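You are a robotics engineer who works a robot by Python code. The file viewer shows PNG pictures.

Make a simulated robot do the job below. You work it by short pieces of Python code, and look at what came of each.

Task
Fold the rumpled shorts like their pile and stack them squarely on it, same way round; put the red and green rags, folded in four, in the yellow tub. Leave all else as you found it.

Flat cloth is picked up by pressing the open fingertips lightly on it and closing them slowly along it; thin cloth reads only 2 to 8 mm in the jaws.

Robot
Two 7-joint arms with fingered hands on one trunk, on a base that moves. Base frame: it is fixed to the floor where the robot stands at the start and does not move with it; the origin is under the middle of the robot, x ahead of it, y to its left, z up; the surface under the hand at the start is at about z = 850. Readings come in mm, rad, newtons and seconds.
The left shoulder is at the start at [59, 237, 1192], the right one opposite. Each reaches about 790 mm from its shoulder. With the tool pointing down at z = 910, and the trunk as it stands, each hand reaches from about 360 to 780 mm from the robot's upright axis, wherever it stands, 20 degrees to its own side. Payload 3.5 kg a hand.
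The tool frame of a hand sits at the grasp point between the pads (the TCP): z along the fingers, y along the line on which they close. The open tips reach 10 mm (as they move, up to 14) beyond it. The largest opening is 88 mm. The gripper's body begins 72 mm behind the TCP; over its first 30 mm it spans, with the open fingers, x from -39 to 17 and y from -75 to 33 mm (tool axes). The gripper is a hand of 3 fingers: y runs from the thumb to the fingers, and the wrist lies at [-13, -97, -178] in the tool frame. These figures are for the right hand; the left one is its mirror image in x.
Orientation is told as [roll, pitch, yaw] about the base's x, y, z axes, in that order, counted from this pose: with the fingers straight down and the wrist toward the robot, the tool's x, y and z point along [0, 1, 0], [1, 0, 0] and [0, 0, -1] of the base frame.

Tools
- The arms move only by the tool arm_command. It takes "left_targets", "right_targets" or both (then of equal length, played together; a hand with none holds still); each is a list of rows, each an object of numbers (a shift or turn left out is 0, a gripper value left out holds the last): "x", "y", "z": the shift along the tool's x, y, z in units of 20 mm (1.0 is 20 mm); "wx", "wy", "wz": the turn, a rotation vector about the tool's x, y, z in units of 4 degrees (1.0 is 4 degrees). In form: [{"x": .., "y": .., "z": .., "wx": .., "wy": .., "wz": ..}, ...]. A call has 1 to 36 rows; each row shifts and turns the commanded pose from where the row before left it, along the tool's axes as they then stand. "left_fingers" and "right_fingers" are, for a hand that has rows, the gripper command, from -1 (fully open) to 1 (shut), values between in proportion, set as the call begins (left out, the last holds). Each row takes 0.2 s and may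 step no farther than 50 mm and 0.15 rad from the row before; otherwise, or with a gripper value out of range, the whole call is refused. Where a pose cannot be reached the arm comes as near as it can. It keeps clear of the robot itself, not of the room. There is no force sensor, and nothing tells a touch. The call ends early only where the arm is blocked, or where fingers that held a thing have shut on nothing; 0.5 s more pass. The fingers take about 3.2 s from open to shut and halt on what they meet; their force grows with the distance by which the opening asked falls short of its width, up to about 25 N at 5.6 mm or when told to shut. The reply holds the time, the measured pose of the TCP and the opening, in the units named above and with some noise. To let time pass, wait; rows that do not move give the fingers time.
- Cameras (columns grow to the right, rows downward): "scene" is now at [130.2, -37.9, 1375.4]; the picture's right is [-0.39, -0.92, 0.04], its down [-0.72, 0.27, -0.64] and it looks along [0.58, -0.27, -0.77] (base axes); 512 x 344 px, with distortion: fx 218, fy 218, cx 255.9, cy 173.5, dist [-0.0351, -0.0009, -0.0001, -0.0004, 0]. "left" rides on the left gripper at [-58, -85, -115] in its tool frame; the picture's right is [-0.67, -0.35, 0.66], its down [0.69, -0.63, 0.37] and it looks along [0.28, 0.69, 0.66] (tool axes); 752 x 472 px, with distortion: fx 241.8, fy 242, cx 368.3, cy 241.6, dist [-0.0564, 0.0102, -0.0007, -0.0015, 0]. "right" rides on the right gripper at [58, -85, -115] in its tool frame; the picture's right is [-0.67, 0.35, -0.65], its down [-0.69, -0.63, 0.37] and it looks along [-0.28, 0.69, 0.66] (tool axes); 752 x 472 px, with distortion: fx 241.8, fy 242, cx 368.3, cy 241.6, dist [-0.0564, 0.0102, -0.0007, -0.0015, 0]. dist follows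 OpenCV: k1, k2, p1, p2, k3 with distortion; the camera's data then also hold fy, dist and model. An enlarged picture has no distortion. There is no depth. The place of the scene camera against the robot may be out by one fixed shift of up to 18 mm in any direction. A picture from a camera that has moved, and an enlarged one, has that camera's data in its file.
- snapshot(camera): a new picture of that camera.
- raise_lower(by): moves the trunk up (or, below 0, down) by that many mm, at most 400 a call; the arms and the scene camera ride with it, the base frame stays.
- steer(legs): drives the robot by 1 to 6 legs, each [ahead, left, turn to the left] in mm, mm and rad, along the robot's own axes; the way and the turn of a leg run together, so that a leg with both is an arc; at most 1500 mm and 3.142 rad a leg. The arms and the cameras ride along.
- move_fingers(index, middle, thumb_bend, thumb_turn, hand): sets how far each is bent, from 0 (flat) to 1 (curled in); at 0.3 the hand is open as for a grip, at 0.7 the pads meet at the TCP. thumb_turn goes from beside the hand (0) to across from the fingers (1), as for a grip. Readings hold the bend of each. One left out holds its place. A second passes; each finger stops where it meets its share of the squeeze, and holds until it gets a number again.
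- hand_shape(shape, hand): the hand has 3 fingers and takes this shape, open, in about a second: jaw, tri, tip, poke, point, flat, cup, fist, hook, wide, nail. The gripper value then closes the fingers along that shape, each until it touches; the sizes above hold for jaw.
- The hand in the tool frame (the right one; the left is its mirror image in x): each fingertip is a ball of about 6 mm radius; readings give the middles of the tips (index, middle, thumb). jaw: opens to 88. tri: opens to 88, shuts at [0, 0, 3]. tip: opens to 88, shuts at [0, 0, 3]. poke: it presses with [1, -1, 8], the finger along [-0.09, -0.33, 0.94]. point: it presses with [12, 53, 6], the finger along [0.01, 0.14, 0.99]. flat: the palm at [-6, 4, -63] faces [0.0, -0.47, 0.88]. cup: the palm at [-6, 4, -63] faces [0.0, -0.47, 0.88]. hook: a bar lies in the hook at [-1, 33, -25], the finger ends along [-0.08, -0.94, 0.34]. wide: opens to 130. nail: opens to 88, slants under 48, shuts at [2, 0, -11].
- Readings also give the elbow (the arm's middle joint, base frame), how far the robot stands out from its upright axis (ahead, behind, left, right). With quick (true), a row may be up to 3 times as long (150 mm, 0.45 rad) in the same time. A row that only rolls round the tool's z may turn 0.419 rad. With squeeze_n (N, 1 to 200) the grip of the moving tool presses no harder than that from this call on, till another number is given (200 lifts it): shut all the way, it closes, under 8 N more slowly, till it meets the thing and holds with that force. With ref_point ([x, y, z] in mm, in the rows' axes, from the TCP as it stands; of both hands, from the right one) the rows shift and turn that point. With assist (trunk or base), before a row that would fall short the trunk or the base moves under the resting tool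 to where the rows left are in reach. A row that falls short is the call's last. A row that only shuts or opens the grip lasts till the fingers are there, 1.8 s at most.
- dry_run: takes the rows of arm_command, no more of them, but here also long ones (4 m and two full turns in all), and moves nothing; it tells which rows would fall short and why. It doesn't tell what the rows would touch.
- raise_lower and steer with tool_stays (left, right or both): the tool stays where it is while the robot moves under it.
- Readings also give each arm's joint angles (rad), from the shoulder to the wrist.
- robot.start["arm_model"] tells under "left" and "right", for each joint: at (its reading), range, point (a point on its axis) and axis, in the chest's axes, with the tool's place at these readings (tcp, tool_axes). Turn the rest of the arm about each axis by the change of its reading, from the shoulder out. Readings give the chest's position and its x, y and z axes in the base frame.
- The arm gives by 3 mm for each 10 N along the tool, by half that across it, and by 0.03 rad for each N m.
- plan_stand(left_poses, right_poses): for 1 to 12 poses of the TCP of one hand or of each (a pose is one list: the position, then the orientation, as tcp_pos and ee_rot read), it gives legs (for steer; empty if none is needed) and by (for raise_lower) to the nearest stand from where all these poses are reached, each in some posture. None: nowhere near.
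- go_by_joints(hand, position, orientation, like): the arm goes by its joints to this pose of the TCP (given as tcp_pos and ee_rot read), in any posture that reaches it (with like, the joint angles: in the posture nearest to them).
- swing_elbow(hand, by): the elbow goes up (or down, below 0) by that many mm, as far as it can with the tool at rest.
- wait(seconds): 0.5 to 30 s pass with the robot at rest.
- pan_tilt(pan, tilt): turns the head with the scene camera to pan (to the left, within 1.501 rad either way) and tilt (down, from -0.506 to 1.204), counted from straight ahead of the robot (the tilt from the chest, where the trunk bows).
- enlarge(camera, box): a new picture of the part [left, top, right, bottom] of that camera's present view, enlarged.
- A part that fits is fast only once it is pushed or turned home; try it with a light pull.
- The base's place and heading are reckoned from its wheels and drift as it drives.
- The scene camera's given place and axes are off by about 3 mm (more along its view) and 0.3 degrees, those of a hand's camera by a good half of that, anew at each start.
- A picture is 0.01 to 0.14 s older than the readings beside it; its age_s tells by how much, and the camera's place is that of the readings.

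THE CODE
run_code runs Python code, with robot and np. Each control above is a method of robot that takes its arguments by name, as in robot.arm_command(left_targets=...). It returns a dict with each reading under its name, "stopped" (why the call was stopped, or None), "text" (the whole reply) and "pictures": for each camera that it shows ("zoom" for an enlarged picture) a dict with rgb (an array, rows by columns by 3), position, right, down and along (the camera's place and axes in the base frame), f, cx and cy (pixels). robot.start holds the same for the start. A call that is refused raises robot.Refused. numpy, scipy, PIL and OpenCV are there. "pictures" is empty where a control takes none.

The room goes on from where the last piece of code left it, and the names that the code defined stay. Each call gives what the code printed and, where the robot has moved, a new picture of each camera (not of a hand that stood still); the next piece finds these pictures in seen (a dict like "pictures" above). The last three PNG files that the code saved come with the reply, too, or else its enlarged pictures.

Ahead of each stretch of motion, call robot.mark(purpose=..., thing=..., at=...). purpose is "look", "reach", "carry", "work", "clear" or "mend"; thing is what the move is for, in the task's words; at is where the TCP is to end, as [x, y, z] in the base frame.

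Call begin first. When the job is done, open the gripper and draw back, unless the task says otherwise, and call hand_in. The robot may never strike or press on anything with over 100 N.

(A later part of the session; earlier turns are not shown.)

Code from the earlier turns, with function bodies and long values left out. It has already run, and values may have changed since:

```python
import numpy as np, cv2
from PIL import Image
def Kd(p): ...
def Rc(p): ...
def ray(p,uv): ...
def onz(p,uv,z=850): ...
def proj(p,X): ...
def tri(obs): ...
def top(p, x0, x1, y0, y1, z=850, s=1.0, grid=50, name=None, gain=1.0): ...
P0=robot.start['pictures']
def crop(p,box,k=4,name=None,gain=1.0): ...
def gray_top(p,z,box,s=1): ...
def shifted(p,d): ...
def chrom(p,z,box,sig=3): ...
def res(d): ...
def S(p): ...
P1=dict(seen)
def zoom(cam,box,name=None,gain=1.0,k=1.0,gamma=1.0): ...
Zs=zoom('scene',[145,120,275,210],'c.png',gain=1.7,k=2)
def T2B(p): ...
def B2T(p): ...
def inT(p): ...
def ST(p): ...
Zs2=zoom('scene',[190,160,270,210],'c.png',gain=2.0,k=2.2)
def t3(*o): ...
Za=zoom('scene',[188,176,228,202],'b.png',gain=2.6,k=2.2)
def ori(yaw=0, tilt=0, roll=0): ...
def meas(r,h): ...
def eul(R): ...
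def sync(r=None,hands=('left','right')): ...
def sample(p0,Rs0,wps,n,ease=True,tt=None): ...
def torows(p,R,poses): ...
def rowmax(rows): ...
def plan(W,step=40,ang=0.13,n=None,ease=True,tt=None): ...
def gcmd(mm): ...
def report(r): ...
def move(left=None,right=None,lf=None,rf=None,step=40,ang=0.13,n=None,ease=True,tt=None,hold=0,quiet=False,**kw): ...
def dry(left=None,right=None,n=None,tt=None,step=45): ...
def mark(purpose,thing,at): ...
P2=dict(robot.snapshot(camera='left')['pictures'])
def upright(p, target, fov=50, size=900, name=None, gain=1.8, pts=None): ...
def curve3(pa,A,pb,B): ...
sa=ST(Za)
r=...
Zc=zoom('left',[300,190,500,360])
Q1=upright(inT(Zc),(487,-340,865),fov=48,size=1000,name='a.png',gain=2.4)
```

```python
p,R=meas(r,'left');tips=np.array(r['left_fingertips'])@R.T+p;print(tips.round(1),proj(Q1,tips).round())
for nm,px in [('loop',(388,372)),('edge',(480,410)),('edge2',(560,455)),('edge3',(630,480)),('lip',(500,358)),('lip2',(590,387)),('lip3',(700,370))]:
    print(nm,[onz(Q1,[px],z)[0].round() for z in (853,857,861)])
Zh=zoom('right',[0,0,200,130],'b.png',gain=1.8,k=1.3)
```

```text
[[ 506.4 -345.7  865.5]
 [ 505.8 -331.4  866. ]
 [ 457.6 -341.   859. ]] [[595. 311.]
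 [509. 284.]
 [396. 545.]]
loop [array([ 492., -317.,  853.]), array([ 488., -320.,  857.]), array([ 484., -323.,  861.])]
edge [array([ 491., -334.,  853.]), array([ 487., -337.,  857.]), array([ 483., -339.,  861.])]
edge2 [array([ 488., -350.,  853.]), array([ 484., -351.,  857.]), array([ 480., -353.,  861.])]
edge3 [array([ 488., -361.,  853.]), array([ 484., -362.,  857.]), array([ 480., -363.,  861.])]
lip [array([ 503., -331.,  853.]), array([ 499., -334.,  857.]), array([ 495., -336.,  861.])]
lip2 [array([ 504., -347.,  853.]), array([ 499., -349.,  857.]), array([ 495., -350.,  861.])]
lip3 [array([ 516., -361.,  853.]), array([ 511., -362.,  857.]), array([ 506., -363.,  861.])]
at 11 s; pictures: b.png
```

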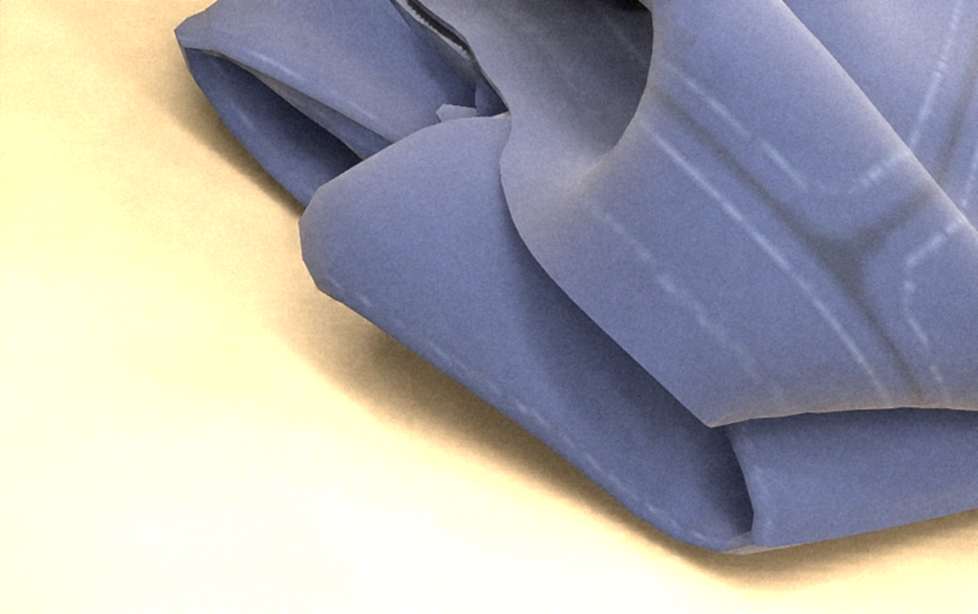

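```python
mark('reach','waist corner of the shorts',(480,-341,860))
r=move(left=[((480,-341,859.5),ori(0,5))],n=2)
r=move(left=[((480,-341,859.5),ori(0,5))],n=1,lf=0,hold=3)
print(r['left_fingertips'])
Zc=zoom('left',[300,190,500,360])
Q1=upright(inT(Zc),(487,-340,865),fov=48,size=1000,name='a.png',gain=2.4)
```

```text
t=12.1 stopped=None
 left: [ 479.3 -340.7  863.5] err=[-0.7  0.3  4. ] rot_err=0.4 gap=36.5 elbow=[ 272.  -56. 1003.] q=[ 0.85  0.54 -1.02  1.92  0.8  -1.85  1.86]
 right: [ 361.3 -713.   987.2] err=[-0.3 -0.   0.1] rot_err=0.0 gap=87.8 elbow=[  79. -888. 1019.] q=[ 0.1   0.98  0.18  2.51  1.54 -2.04  1.36]
t=15.1 stopped=None
 left: [ 479.5 -341.   863.8] err=[-0.5 -0.   4.3] rot_err=0.4 gap=0.0 elbow=[ 272.  -56. 1003.] q=[ 0.85  0.54 -1.01  1.92  0.8  -1.85  1.86]
 right: [ 361.3 -713.   987.3] err=[-0.3 -0.   0.2] rot_err=0.0 gap=87.8 elbow=[  79. -888. 1019.] q=[ 0.1   0.98  0.18  2.51  1.54 -2.04  1.36]
[[-6.0, -0.6, 2.7], [9.2, -1.3, 1.8], [0.7, 3.7, 1.5]]
at 15 s; pictures: scene, left, a.png
```

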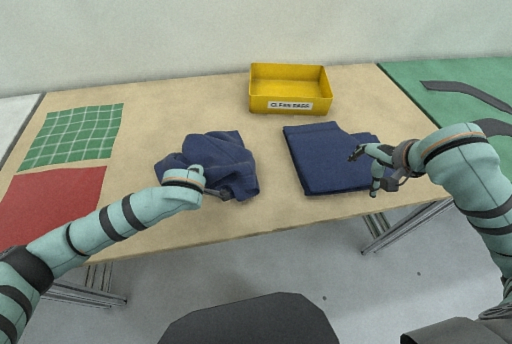

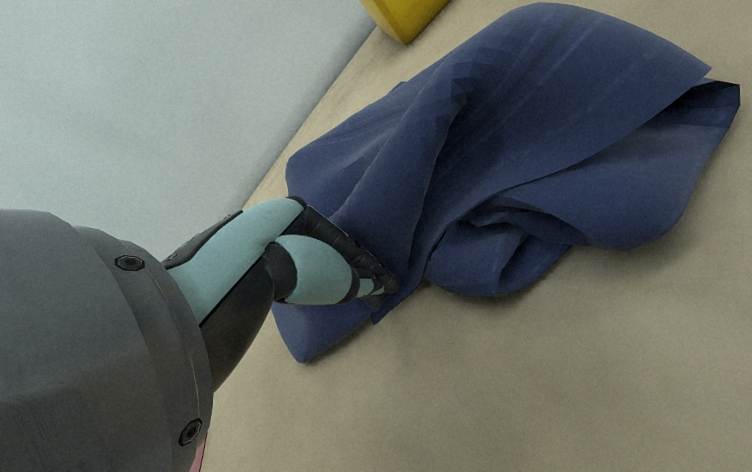

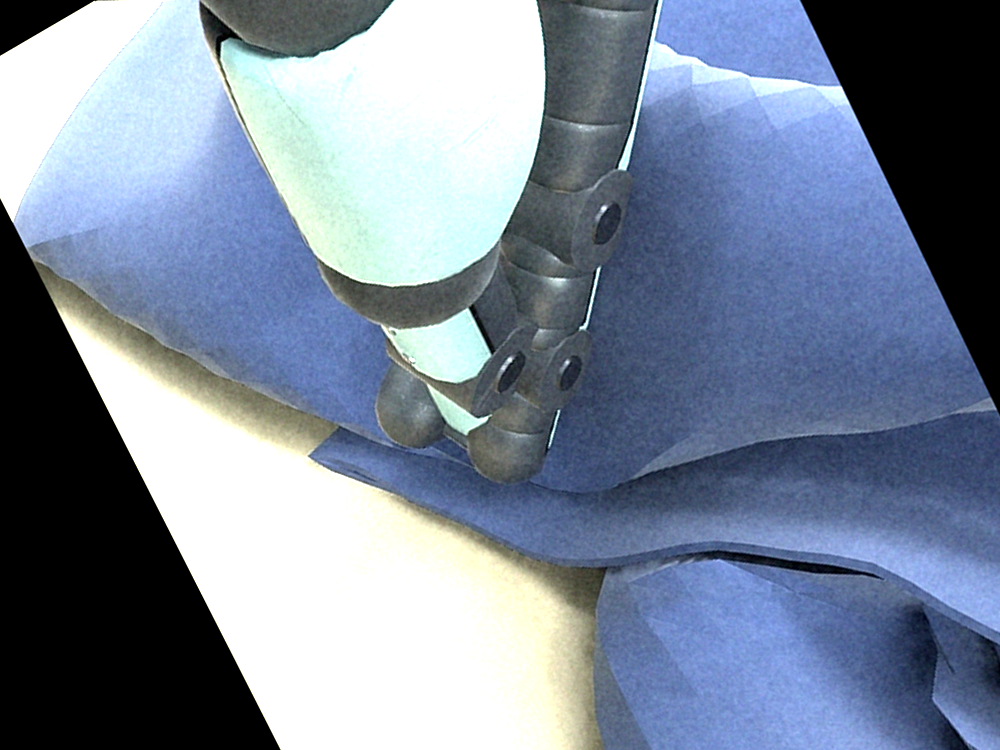

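```python
mark('mend','waist corner of the shorts',(455,-341,885))
r=move(left=[((474,-341,876),ori(0,8))],n=2,quiet=True)
r=move(left=[((452,-341,886),ori(0,22))],n=4,lf=44,hold=3)
print(r['left_fingertips'])
Zc=zoom('left',[300,160,560,380])
Q1=upright(inT(Zc),(480,-350,865),fov=55,size=1100,name='a.png',gain=2.4)
```

```text
t=17.5 stopped=None
 left: [ 450.9 -340.3  887.8] err=[-1.1  0.7  1.8] rot_err=0.2 gap=43.8 elbow=[249. -44. 986.] q=[ 0.77  0.56 -1.13  2.12  0.46 -1.95  2.02]
 right: [ 361.7 -712.9  987.2] err=[0.1 0.  0.1] rot_err=0.0 gap=87.8 elbow=[  79. -888. 1019.] q=[ 0.1   0.98  0.18  2.51  1.54 -2.04  1.36]
[[-4.8, 27.9, 4.7], [8.4, 28.2, 3.3], [0.8, -28.9, 1.6]]
at 18 s; pictures: scene, left, a.png
```

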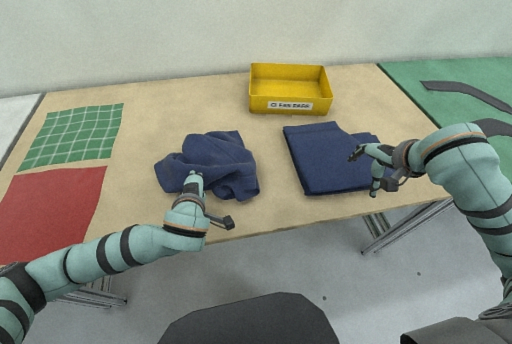

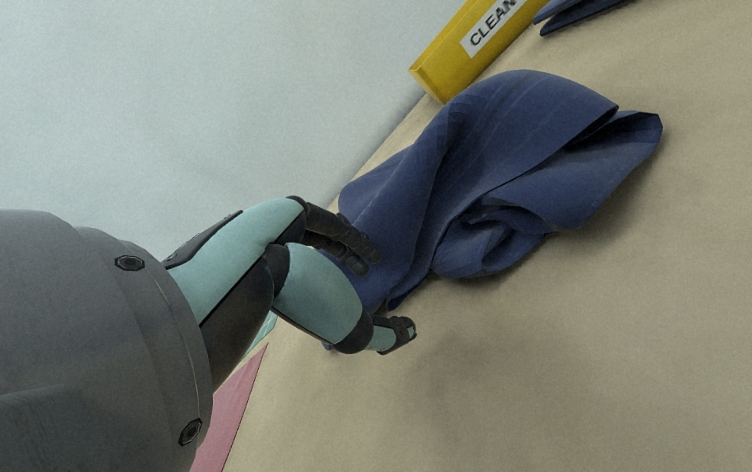

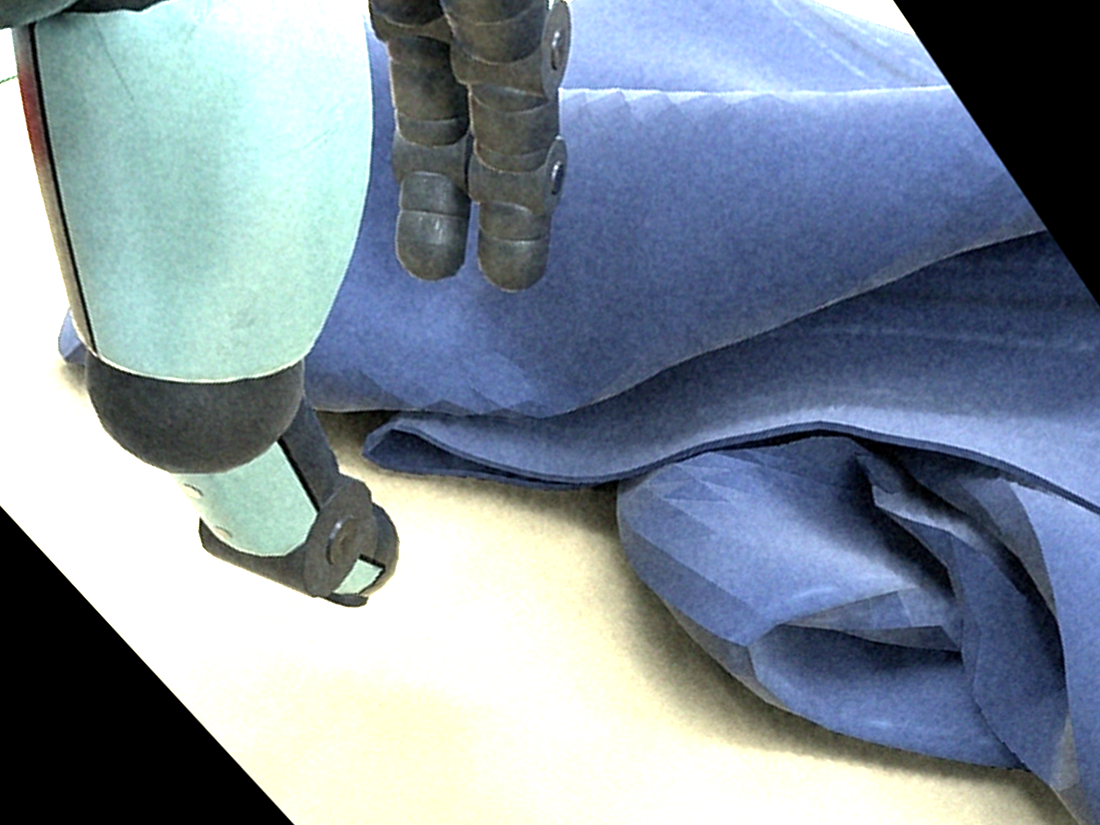

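```python
P3=dict(robot.snapshot(camera='left')['pictures'])
def montage(items,k=8,w=14,name='a.png',gain=1.3):
    out=[]
    for p,(u,v) in items:
        u,v=int(u),int(v)
        im=cv2.copyMakeBorder(p['rgb'],w,w,w,w,0)[v:v+2*w+1,u:u+2*w+1]
        im=np.clip(cv2.resize(im,None,fx=k,fy=k,interpolation=cv2.INTER_CUBIC)*gain,0,255).astype(np.uint8)
        c=w*k+k//2
        cv2.drawMarker(im,(c,c),(0,255,255),0,10,1);out.append(im)
    Image.fromarray(np.hstack(out)).save(name)
it=[(P0['left'],(619,172)),(P0['right'],(283,112)),(P1['left'],(354,376)),(P2['left'],(297,340)),(P3['left'],(267,342))]
montage(it)
print(t3(*[(inT(p),u) for p,u in it]))
for nm,px in [('loop',(364,452)),('looptop',(400,422)),('edge',(480,462)),('edge2',(560,478)),('edge3',(630,475)),('lip',(400,412)),('lip2',(540,416)),('lip3',(650,375))]:
    print(nm,[onz(Q1,[px],z)[0].round() for z in (853,858,863,868)])
Za=zoom('scene',[175,165,235,205],'b.png',gain=2.2,k=2)
```

```text
(array([616., -60., 854.]), array([0.4, 0.5, 0.7, 0.2, 0.4]))
loop [array([ 474., -315.,  853.]), array([ 468., -319.,  858.]), array([ 461., -323.,  863.]), array([ 455., -326.,  868.])]
looptop [array([ 486., -317.,  853.]), array([ 479., -321.,  858.]), array([ 472., -325.,  863.]), array([ 465., -328.,  868.])]
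edge [array([ 478., -337.,  853.]), array([ 471., -340.,  858.]), array([ 465., -343.,  863.]), array([ 458., -345.,  868.])]
edge2 [array([ 478., -353.,  853.]), array([ 471., -355.,  858.]), array([ 464., -357.,  863.]), array([ 458., -359.,  868.])]
edge3 [array([ 482., -365.,  853.]), array([ 475., -366.,  858.]), array([ 469., -368.,  863.]), array([ 462., -369.,  868.])]
lip [array([ 489., -316.,  853.]), array([ 482., -319.,  858.]), array([ 475., -323.,  863.]), array([ 468., -327.,  868.])]
lip2 [array([ 496., -343.,  853.]), array([ 489., -345.,  858.]), array([ 481., -348.,  863.]), array([ 474., -350.,  868.])]
lip3 [array([ 519., -360.,  853.]), array([ 510., -361.,  858.]), array([ 502., -363.,  863.]), array([ 493., -365.,  868.])]
at 18 s; pictures: a.png, b.png
```

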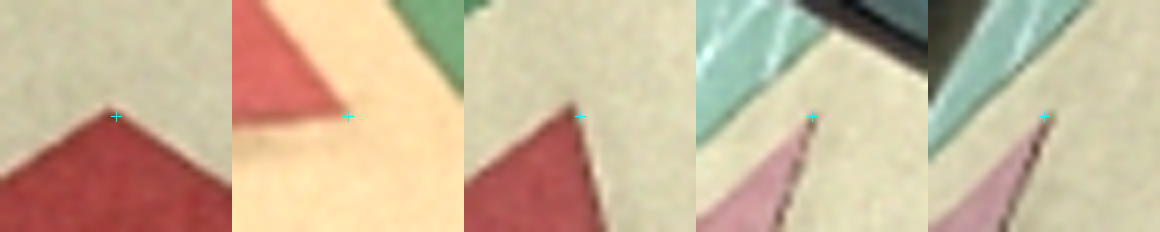

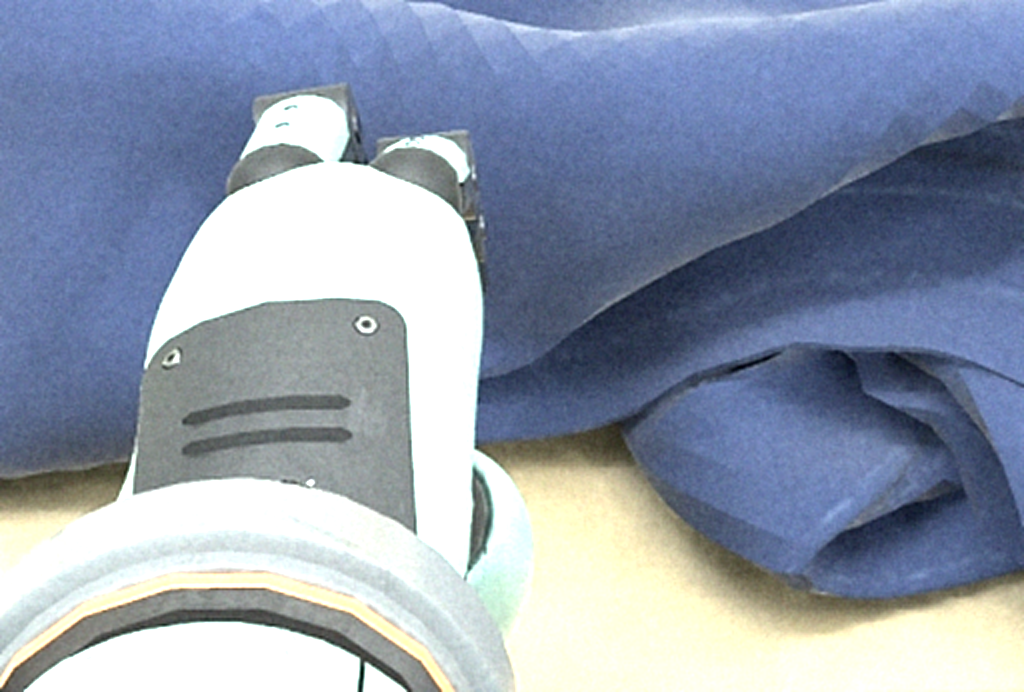

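```python
mark('mend','waist corner of the shorts',(472,-339,858))
r=move(left=[((478,-339,884),ori(0,17)),((486,-339,864.5),ori(0,16))],lf=50,n=6)
r=move(left=[((473,-339,858),ori(0,16))],lf=0,n=9,ease=False,hold=4)
print(r['left_fingertips'])
Zc=zoom('left',[300,190,500,360])
Q1=upright(inT(Zc),(475,-340,865),fov=48,size=1000,name='a.png',gain=2.4)
```

```text
t=19.2 stopped=None
 left: [ 484.3 -338.6  869.1] err=[-1.7  0.4  4.6] rot_err=0.3 gap=48.8 elbow=[ 266.  -48. 1002.] q=[ 0.84  0.57 -1.1   1.96  0.56 -1.79  1.94]
 right: [ 360.6 -713.1  987.4] err=[-1.  -0.1  0.3] rot_err=0.1 gap=87.8 elbow=[  79. -888. 1019.] q=[ 0.1   0.98  0.18  2.51  1.54 -2.04  1.36]
t=22.3 stopped=None
 left: [ 471.8 -338.4  864.7] err=[-1.2  0.6  6.7] rot_err=0.4 gap=0.0 elbow=[261. -46. 997.] q=[ 0.82  0.57 -1.13  2.    0.55 -1.83  1.97]
 right: [ 361.  -712.8  987.4] err=[-0.6  0.1  0.3] rot_err=0.1 gap=87.8 elbow=[  79. -888. 1019.] q=[ 0.11  0.98  0.18  2.51  1.54 -2.04  1.36]
[[-5.8, 0.9, 2.6], [6.1, 5.4, 2.9], [-0.3, -4.2, 2.3]]
at 22 s; pictures: scene, left, a.png
```

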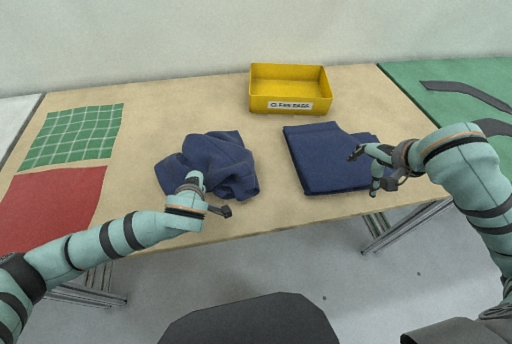

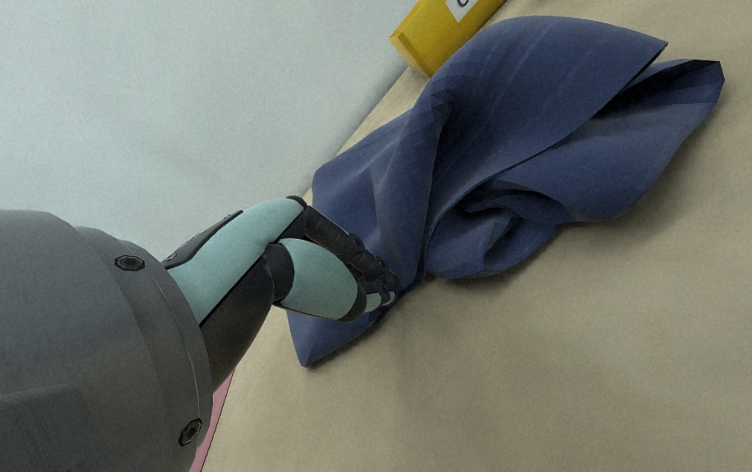

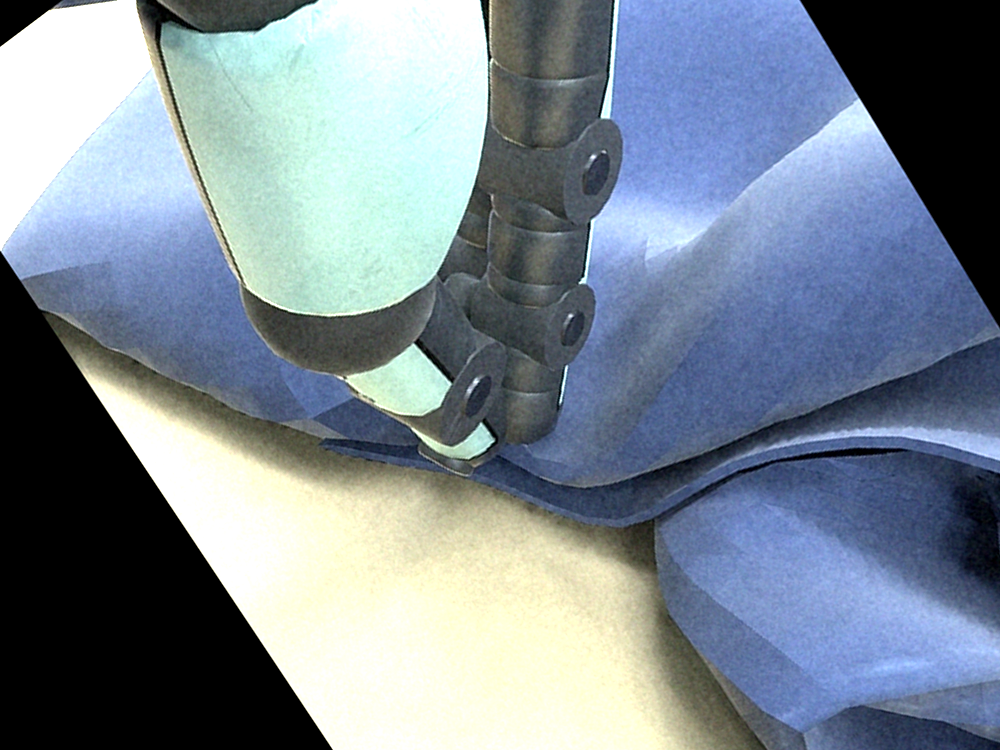

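```python
mark('work','shorts',(465,-339,895))
r=move(left=[((465,-339,895),ori(0,16))],n=4)
print(r['left_fingertips'])
Zc=zoom('left',[300,190,500,360])
Q1=upright(inT(Zc),(470,-340,880),fov=48,size=1000,name='a.png',gain=2.4)
```

```text
t=23.5 stopped=None
 left: [ 464.4 -338.6  896.5] err=[-0.6  0.4  1.5] rot_err=0.1 gap=0.0 elbow=[ 263.  -46. 1000.] q=[ 0.82  0.57 -1.06  2.09  0.65 -1.96  1.97]
 right: [ 361.8 -712.9  987.2] err=[0.2 0.  0.1] rot_err=0.0 gap=87.8 elbow=[  79. -888. 1019.] q=[ 0.1   0.98  0.18  2.51  1.54 -2.04  1.36]
[[-4.1, -5.7, -0.1], [7.9, 7.5, 3.9], [1.1, 4.4, -1.0]]
at 24 s; pictures: scene, left, a.png
```

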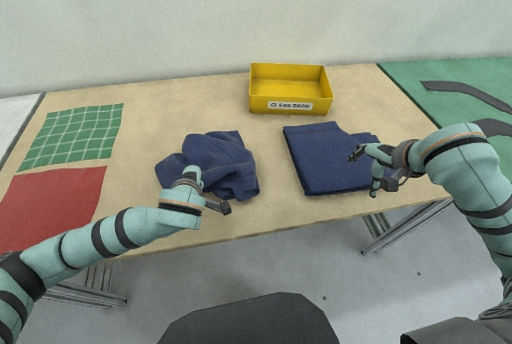

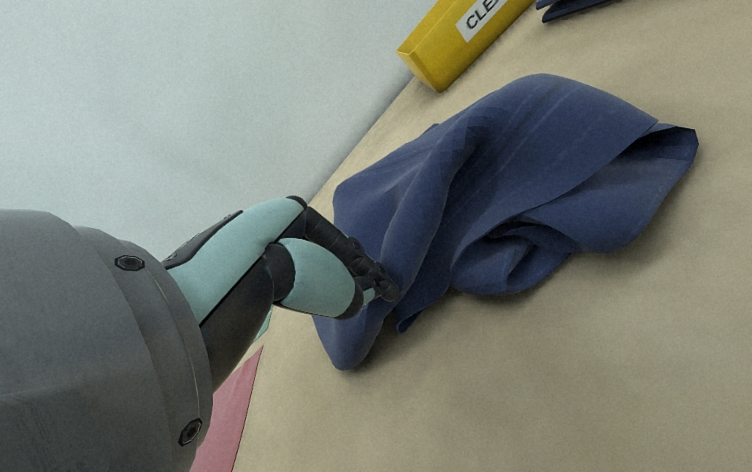

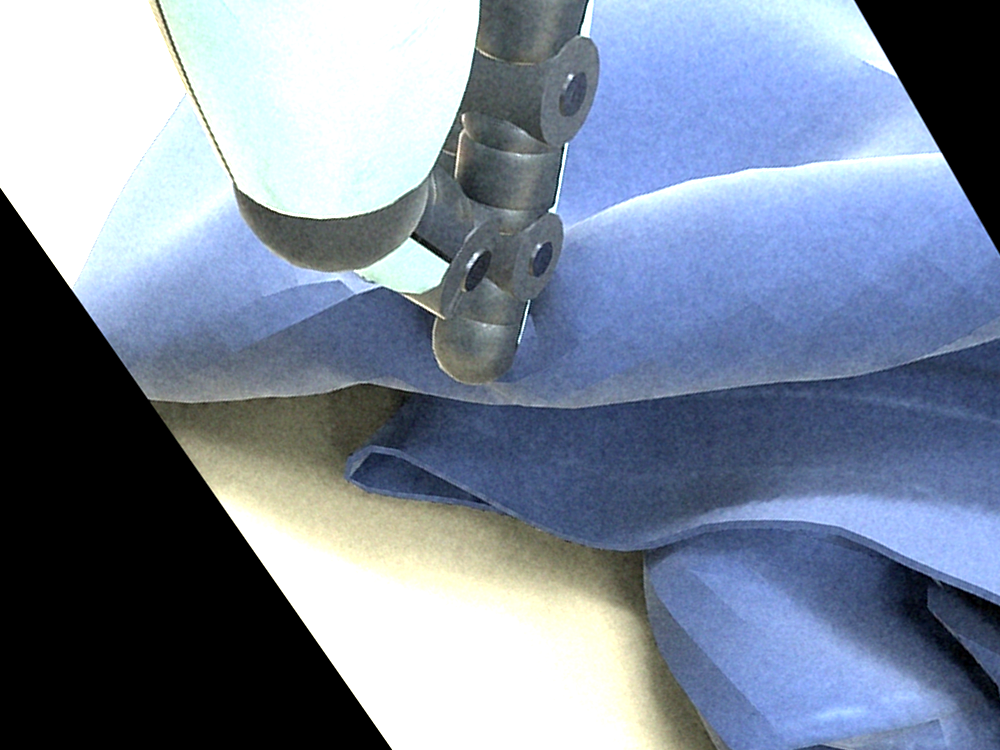

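```python
Za=zoom('scene',[145,120,275,215],'b.png',gain=1.8,k=2)
Zb=zoom('left',[330,250,430,330],'a.png',gain=3,k=1.3)
Zh=zoom('right',[0,0,200,130],'c.png',gain=1.8,k=1.3)
```

```text
at 24 s; pictures: b.png, a.png, c.png
```

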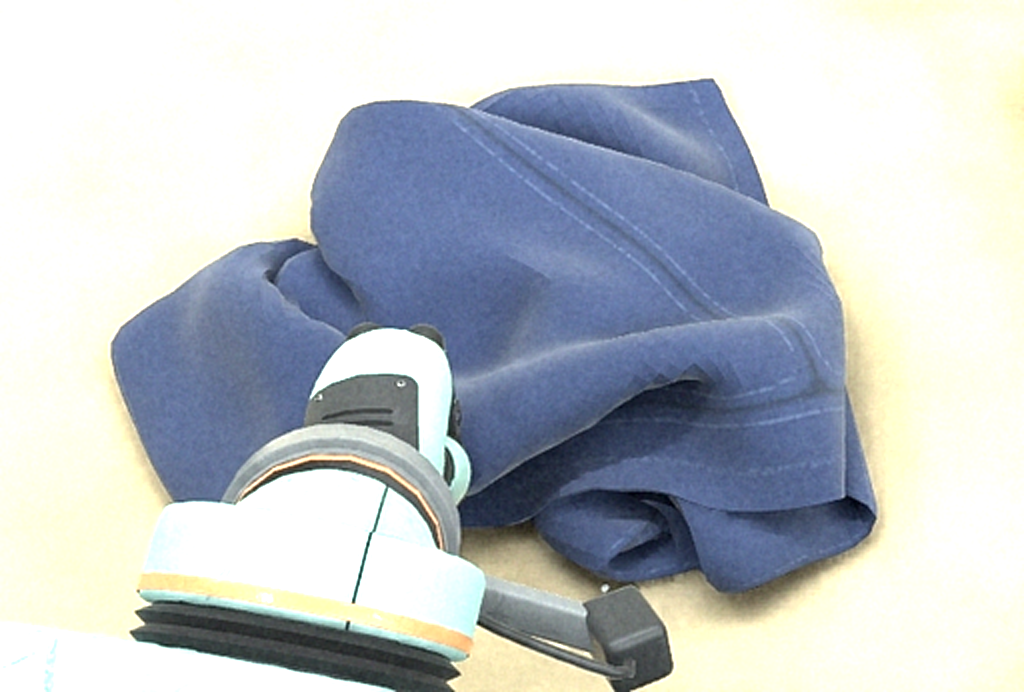

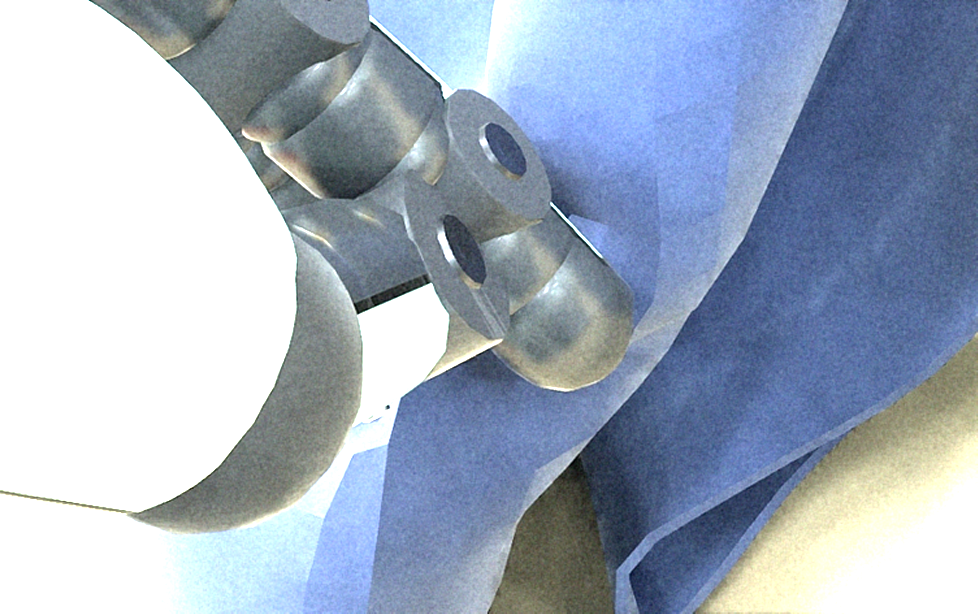

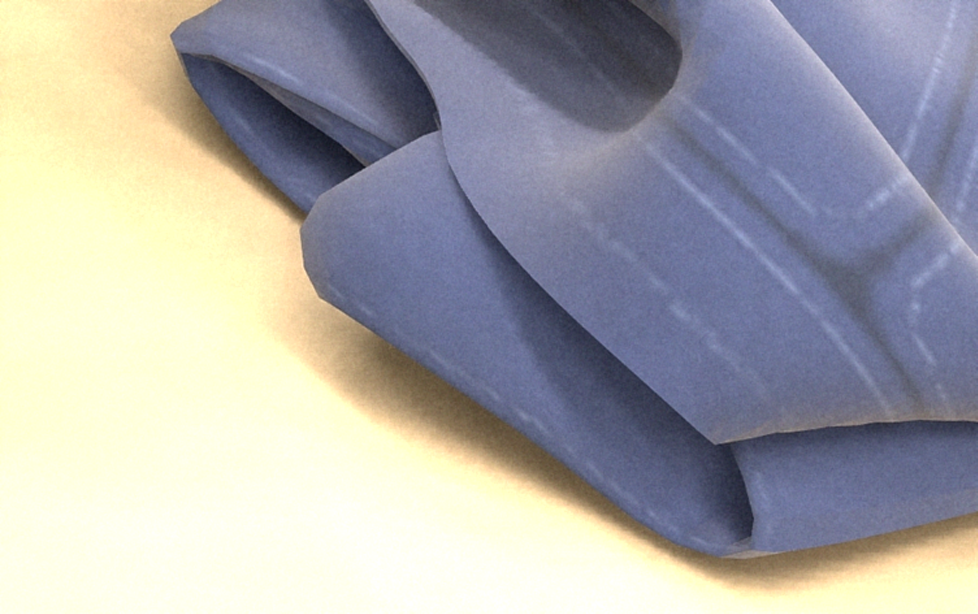

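```python
mark('work','shorts',(540,-290,1200))
dry(left=[((490,-325,1020),ori(-8,25)),((540,-290,1200),ori(-25,50))])
r=move(left=[((490,-325,1020),ori(-8,25)),((540,-290,1200),ori(-25,50))],step=22)
print(r['left_fingertips'])
```

```text
9 rows: every row is in reach
left fingertips at the last pose, as now bent (base frame): [[489.0, -359.0, 1197.0], [506.0, -355.0, 1205.0], [497.0, -358.0, 1205.0]]
t=28.1 stopped=None
 left: [ 538.3 -289.2 1201.4] err=[-1.7  0.8  1.4] rot_err=0.2 gap=0.0 elbow=[ 264.   58. 1147.] q=[ 1.08  1.09 -0.64  2.23  0.67 -1.1   1.4 ]
 right: [ 361.7 -712.4  987.3] err=[0.  0.5 0.2] rot_err=0.0 gap=87.8 elbow=[  80. -889. 1019.] q=[ 0.1   0.98  0.19  2.51  1.55 -2.05  1.37]
[[-6.5, -1.5, 1.0], [9.7, 6.3, 5.0], [1.9, 3.6, -0.7]]
at 28 s; pictures: scene, left
```

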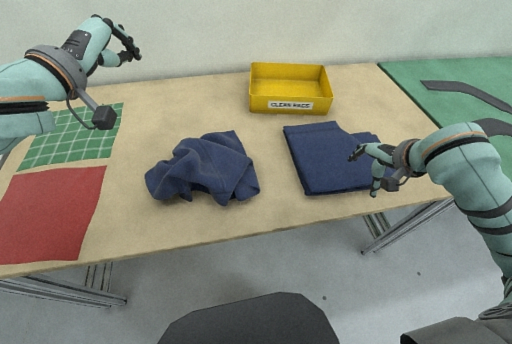

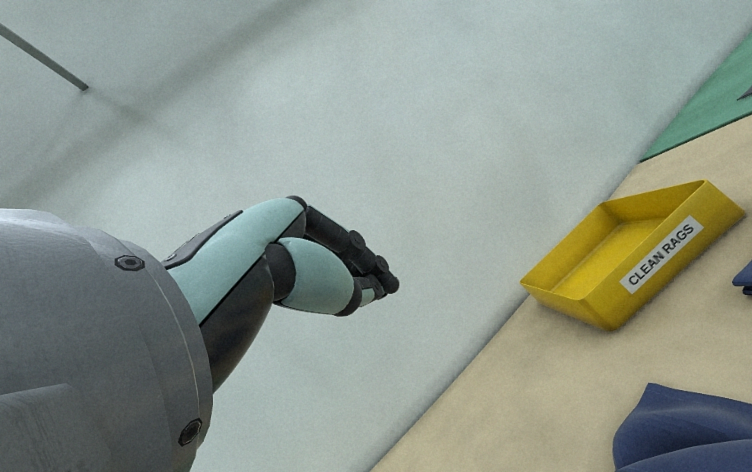

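```python
Zs=zoom('scene',[138,122,268,212],'a.png',gain=1.9,k=2.2)
Zs2=zoom('scene',[150,165,220,212],'b.png',gain=2.4,k=2.2)
Zr2=zoom('right',[0,0,300,140],'c.png',gain=1.7,k=1.6)
```

```text
at 28 s; pictures: a.png, b.png, c.png
```

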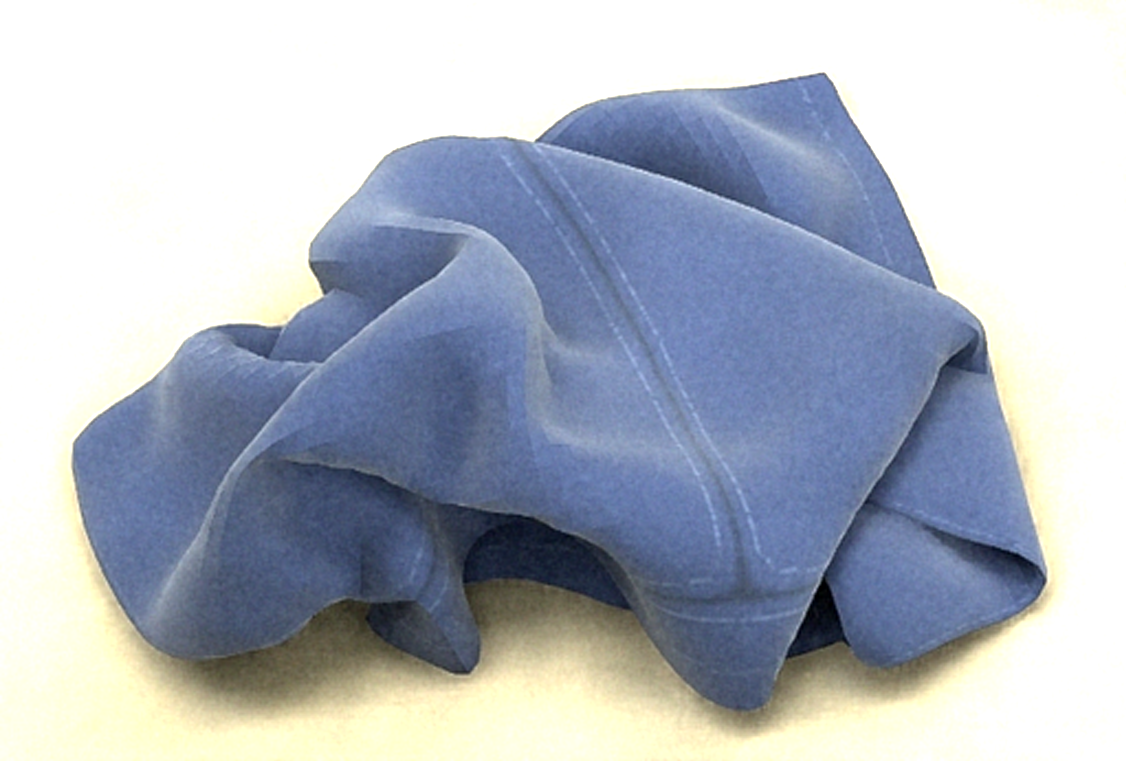

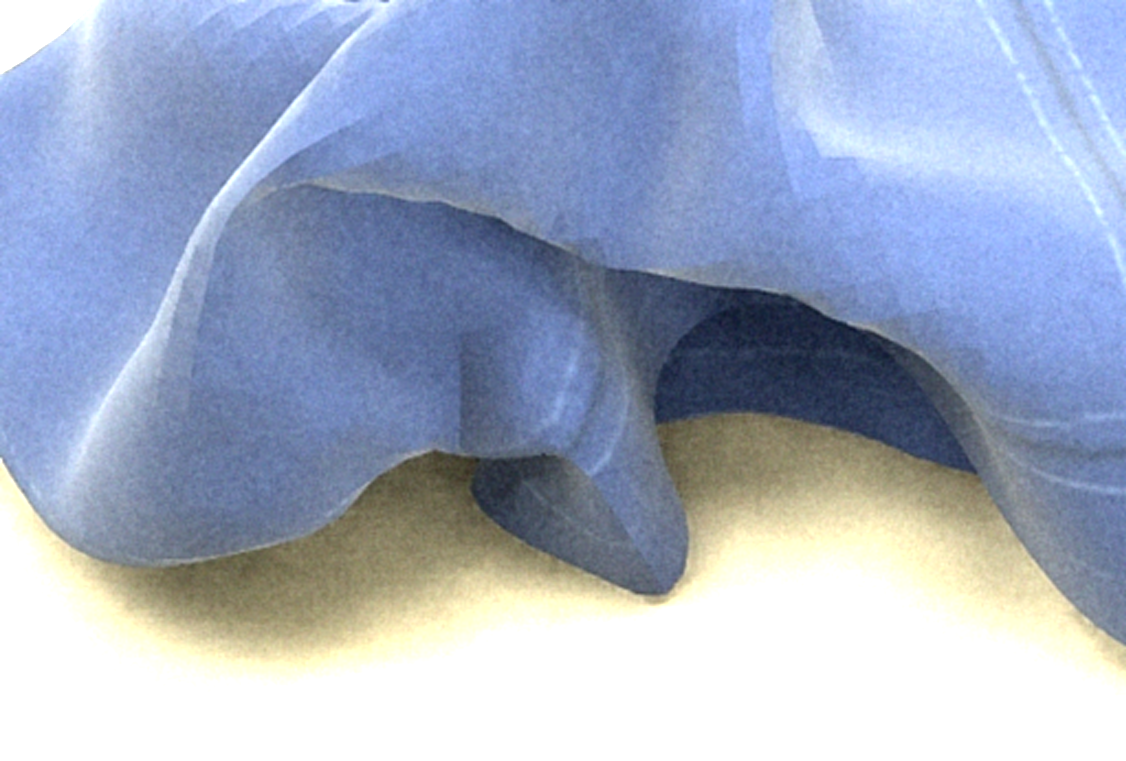

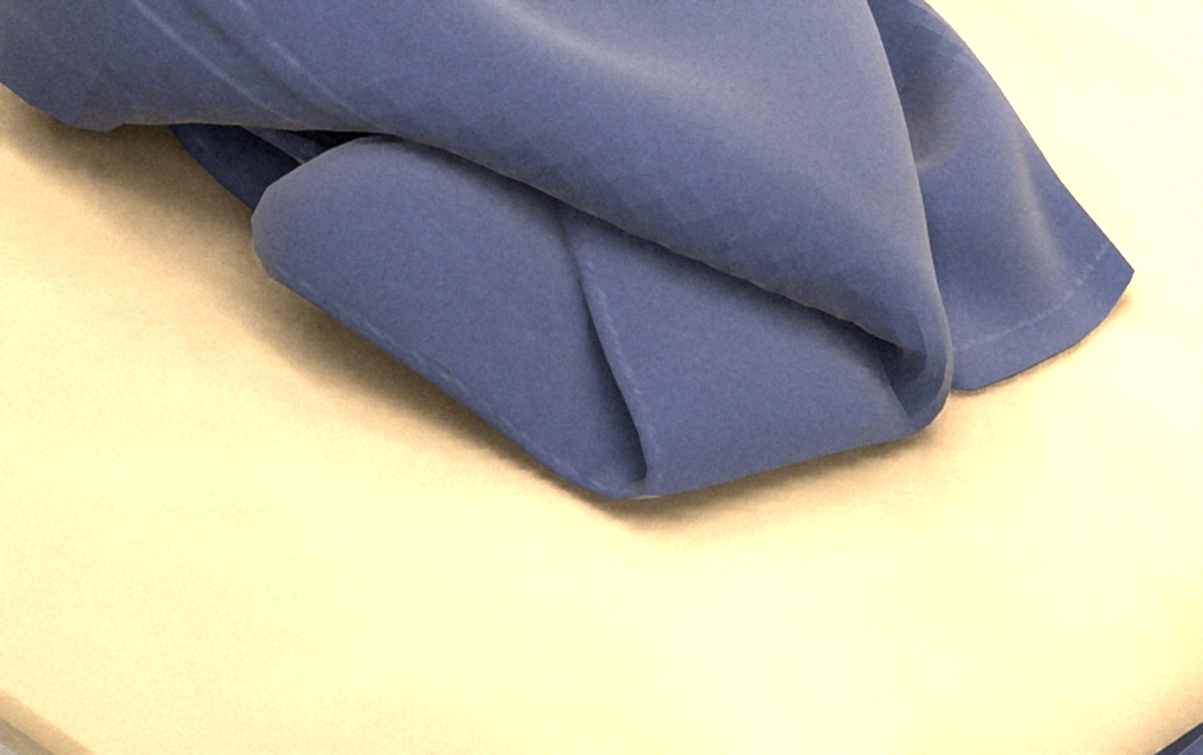

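```python
s2=ST(Zs2)
for nm,px in [('tip',(665,595)),('left end',(473,487)),('seam top',(585,455)),('right base',(688,540)),('inner',(655,420))]:
    print(nm,[onz(s2,[np.array(px)/2.2],z)[0].round() for z in (853,870,885,900)])
dry(left=[((440,-260,1020),ori(-65,10)),((425,-315,935),ori(-80,0,0)),((430,-320,865),ori(-80,0,0))])
dry(left=[((440,-260,1020),ori(-65,10)),((400,-315,925),ori(-80,0,25)),((430,-320,865),ori(-80,0,25))])
print(ori(-80,0,25).round(2))
```

```text
tip [array([ 443., -309.,  853.]), array([ 433., -312.,  870.]), array([ 424., -315.,  885.]), array([ 415., -318.,  900.])]
left end [array([ 470., -276.,  853.]), array([ 460., -281.,  870.]), array([ 450., -285.,  885.]), array([ 441., -289.,  900.])]
seam top [array([ 473., -296.,  853.]), array([ 463., -299.,  870.]), array([ 453., -303.,  885.]), array([ 443., -306.,  900.])]
right base [array([ 453., -313.,  853.]), array([ 443., -316.,  870.]), array([ 434., -319.,  885.]), array([ 425., -322.,  900.])]
inner [array([ 478., -308.,  853.]), array([ 467., -311.,  870.]), array([ 458., -314.,  885.]), array([ 448., -317.,  900.])]
14 rows: every row is in reach
left fingertips at the last pose, as now bent (base frame): [[376.0, -372.0, 865.0], [393.0, -381.0, 861.0], [385.0, -377.0, 866.0]]
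14 rows: every row is in reach
left fingertips at the last pose, as now bent (base frame): [[377.0, -372.0, 863.0], [394.0, -380.0, 866.0], [385.0, -377.0, 868.0]]
[[ 0.89  0.17  0.42]
 [ 0.16 -0.98  0.07]
 [ 0.42  0.   -0.91]]
at 28 s; pictures: scene
```

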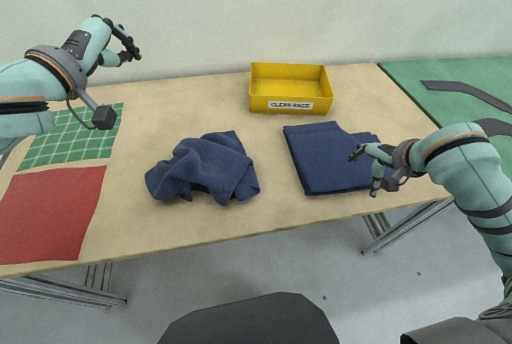

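```python
mark('mend','waist corner of the shorts',(400,-325,925))
r=move(left=[((440,-290,1020),ori(-58,12,15)),((400,-325,925),ori(-70,0,25))],lf=44)
print(r['left_fingertips'])
Zc=zoom('left',[300,110,600,360])
Q1=upright(inT(Zc),(450,-310,870),fov=55,size=1100,name='a.png',gain=2.4)
```

```text
t=31.1 stopped=None
 left: [ 397.8 -325.1  926.5] err=[-2.2 -0.1  1.5] rot_err=0.3 gap=44.2 elbow=[ 281.   31. 1114.] q=[ 1.1   0.97 -1.25  2.35  0.92 -1.28  0.76]
 right: [ 361.6 -712.6  987.1] err=[-0.   0.3  0. ] rot_err=0.0 gap=87.8 elbow=[  80. -889. 1019.] q=[ 0.1   0.98  0.19  2.51  1.55 -2.05  1.37]
[[-5.1, 28.0, 3.3], [10.1, 28.4, 2.9], [0.8, -28.8, 2.2]]
at 31 s; pictures: scene, left, a.png
```

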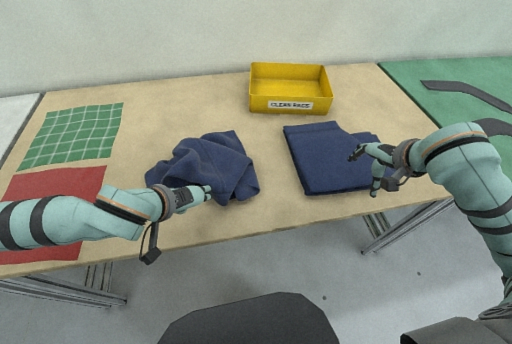

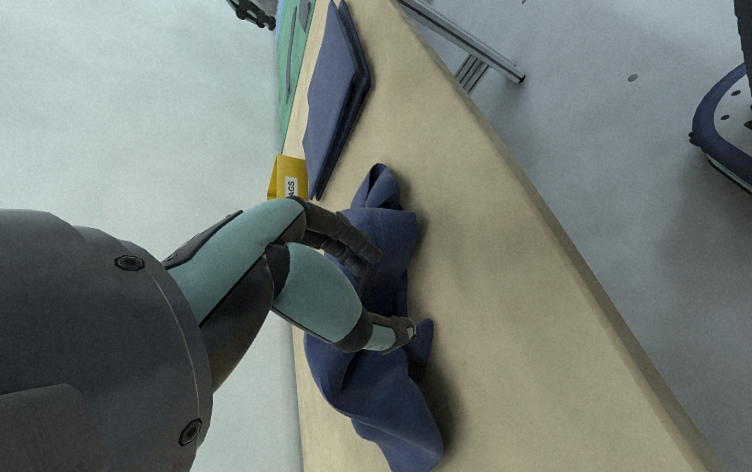

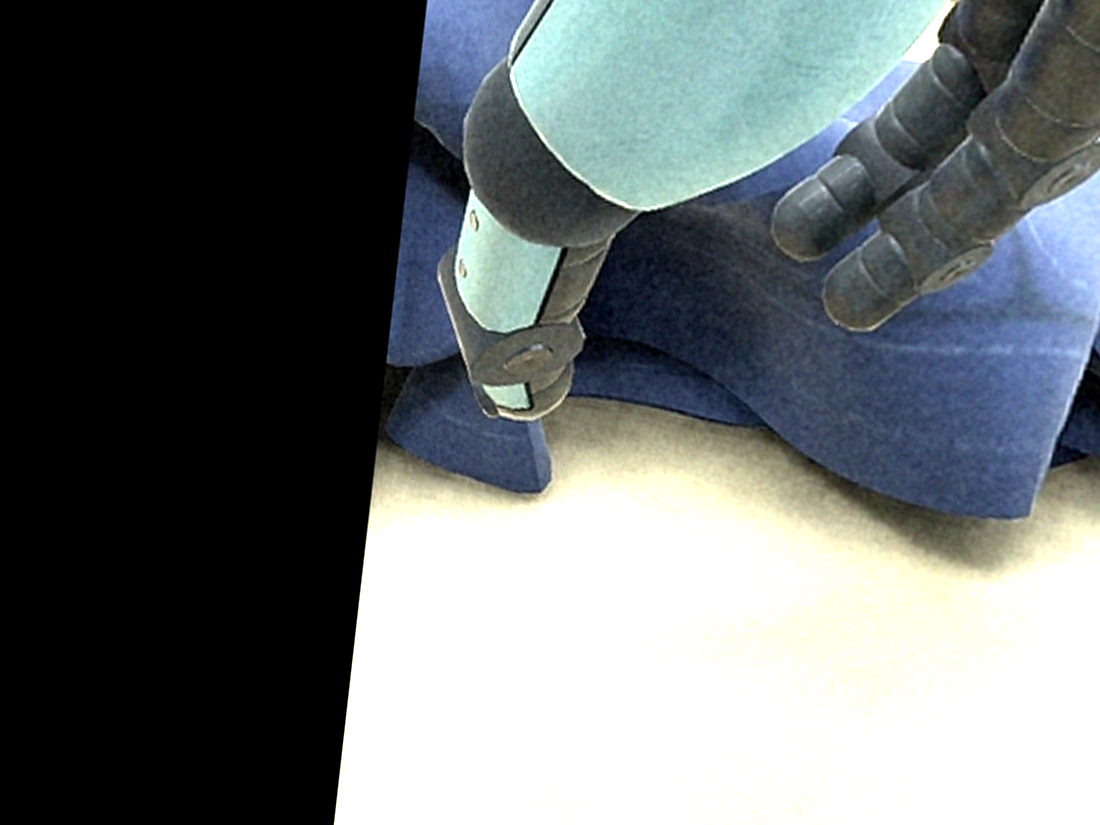

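```python
Zc=zoom('left',[350,290,470,400])
Q2=upright(inT(Zc),(455,-295,870),fov=28,size=1000,name='a.png',gain=3)
Zp2=zoom('left',[290,0,400,210])
Qp=upright(inT(Zp2),(480,-700,870),fov=48,size=1200,name='b.png',gain=2.5)
print('tip',t3((Q1,(542,490)),(s2,np.array((662,595))/2.2)))
print('left end',t3((Q1,(388,432)),(s2,np.array((473,487))/2.2)))
print('right fold',t3((Q1,(1029,516)),(ST(Zs),np.array((765,706))/2.2),(inT(Zr2),np.array((112,130))/1.6)))
print('rear edge',curve3(Q1,[(600,397),(680,412),(750,426)],s2,np.array([(660,420),(740,412),(820,425),(900,448),(970,470)])/2.2))
```

```text
tip (array([ 443., -308.,  854.]), array([0.7, 0.7]))
left end (array([ 471., -276.,  852.]), array([0.7, 0.7]))
right fold (array([ 413., -402.,  861.]), array([1.1, 3. , 4.1]))
rear edge [[ 475.3 -326.8  853.5    0. ]
 [ 467.6 -344.9  852.4    0. ]
 [ 459.1 -359.7  852.7    0. ]]
at 31 s; pictures: a.png, b.png
```

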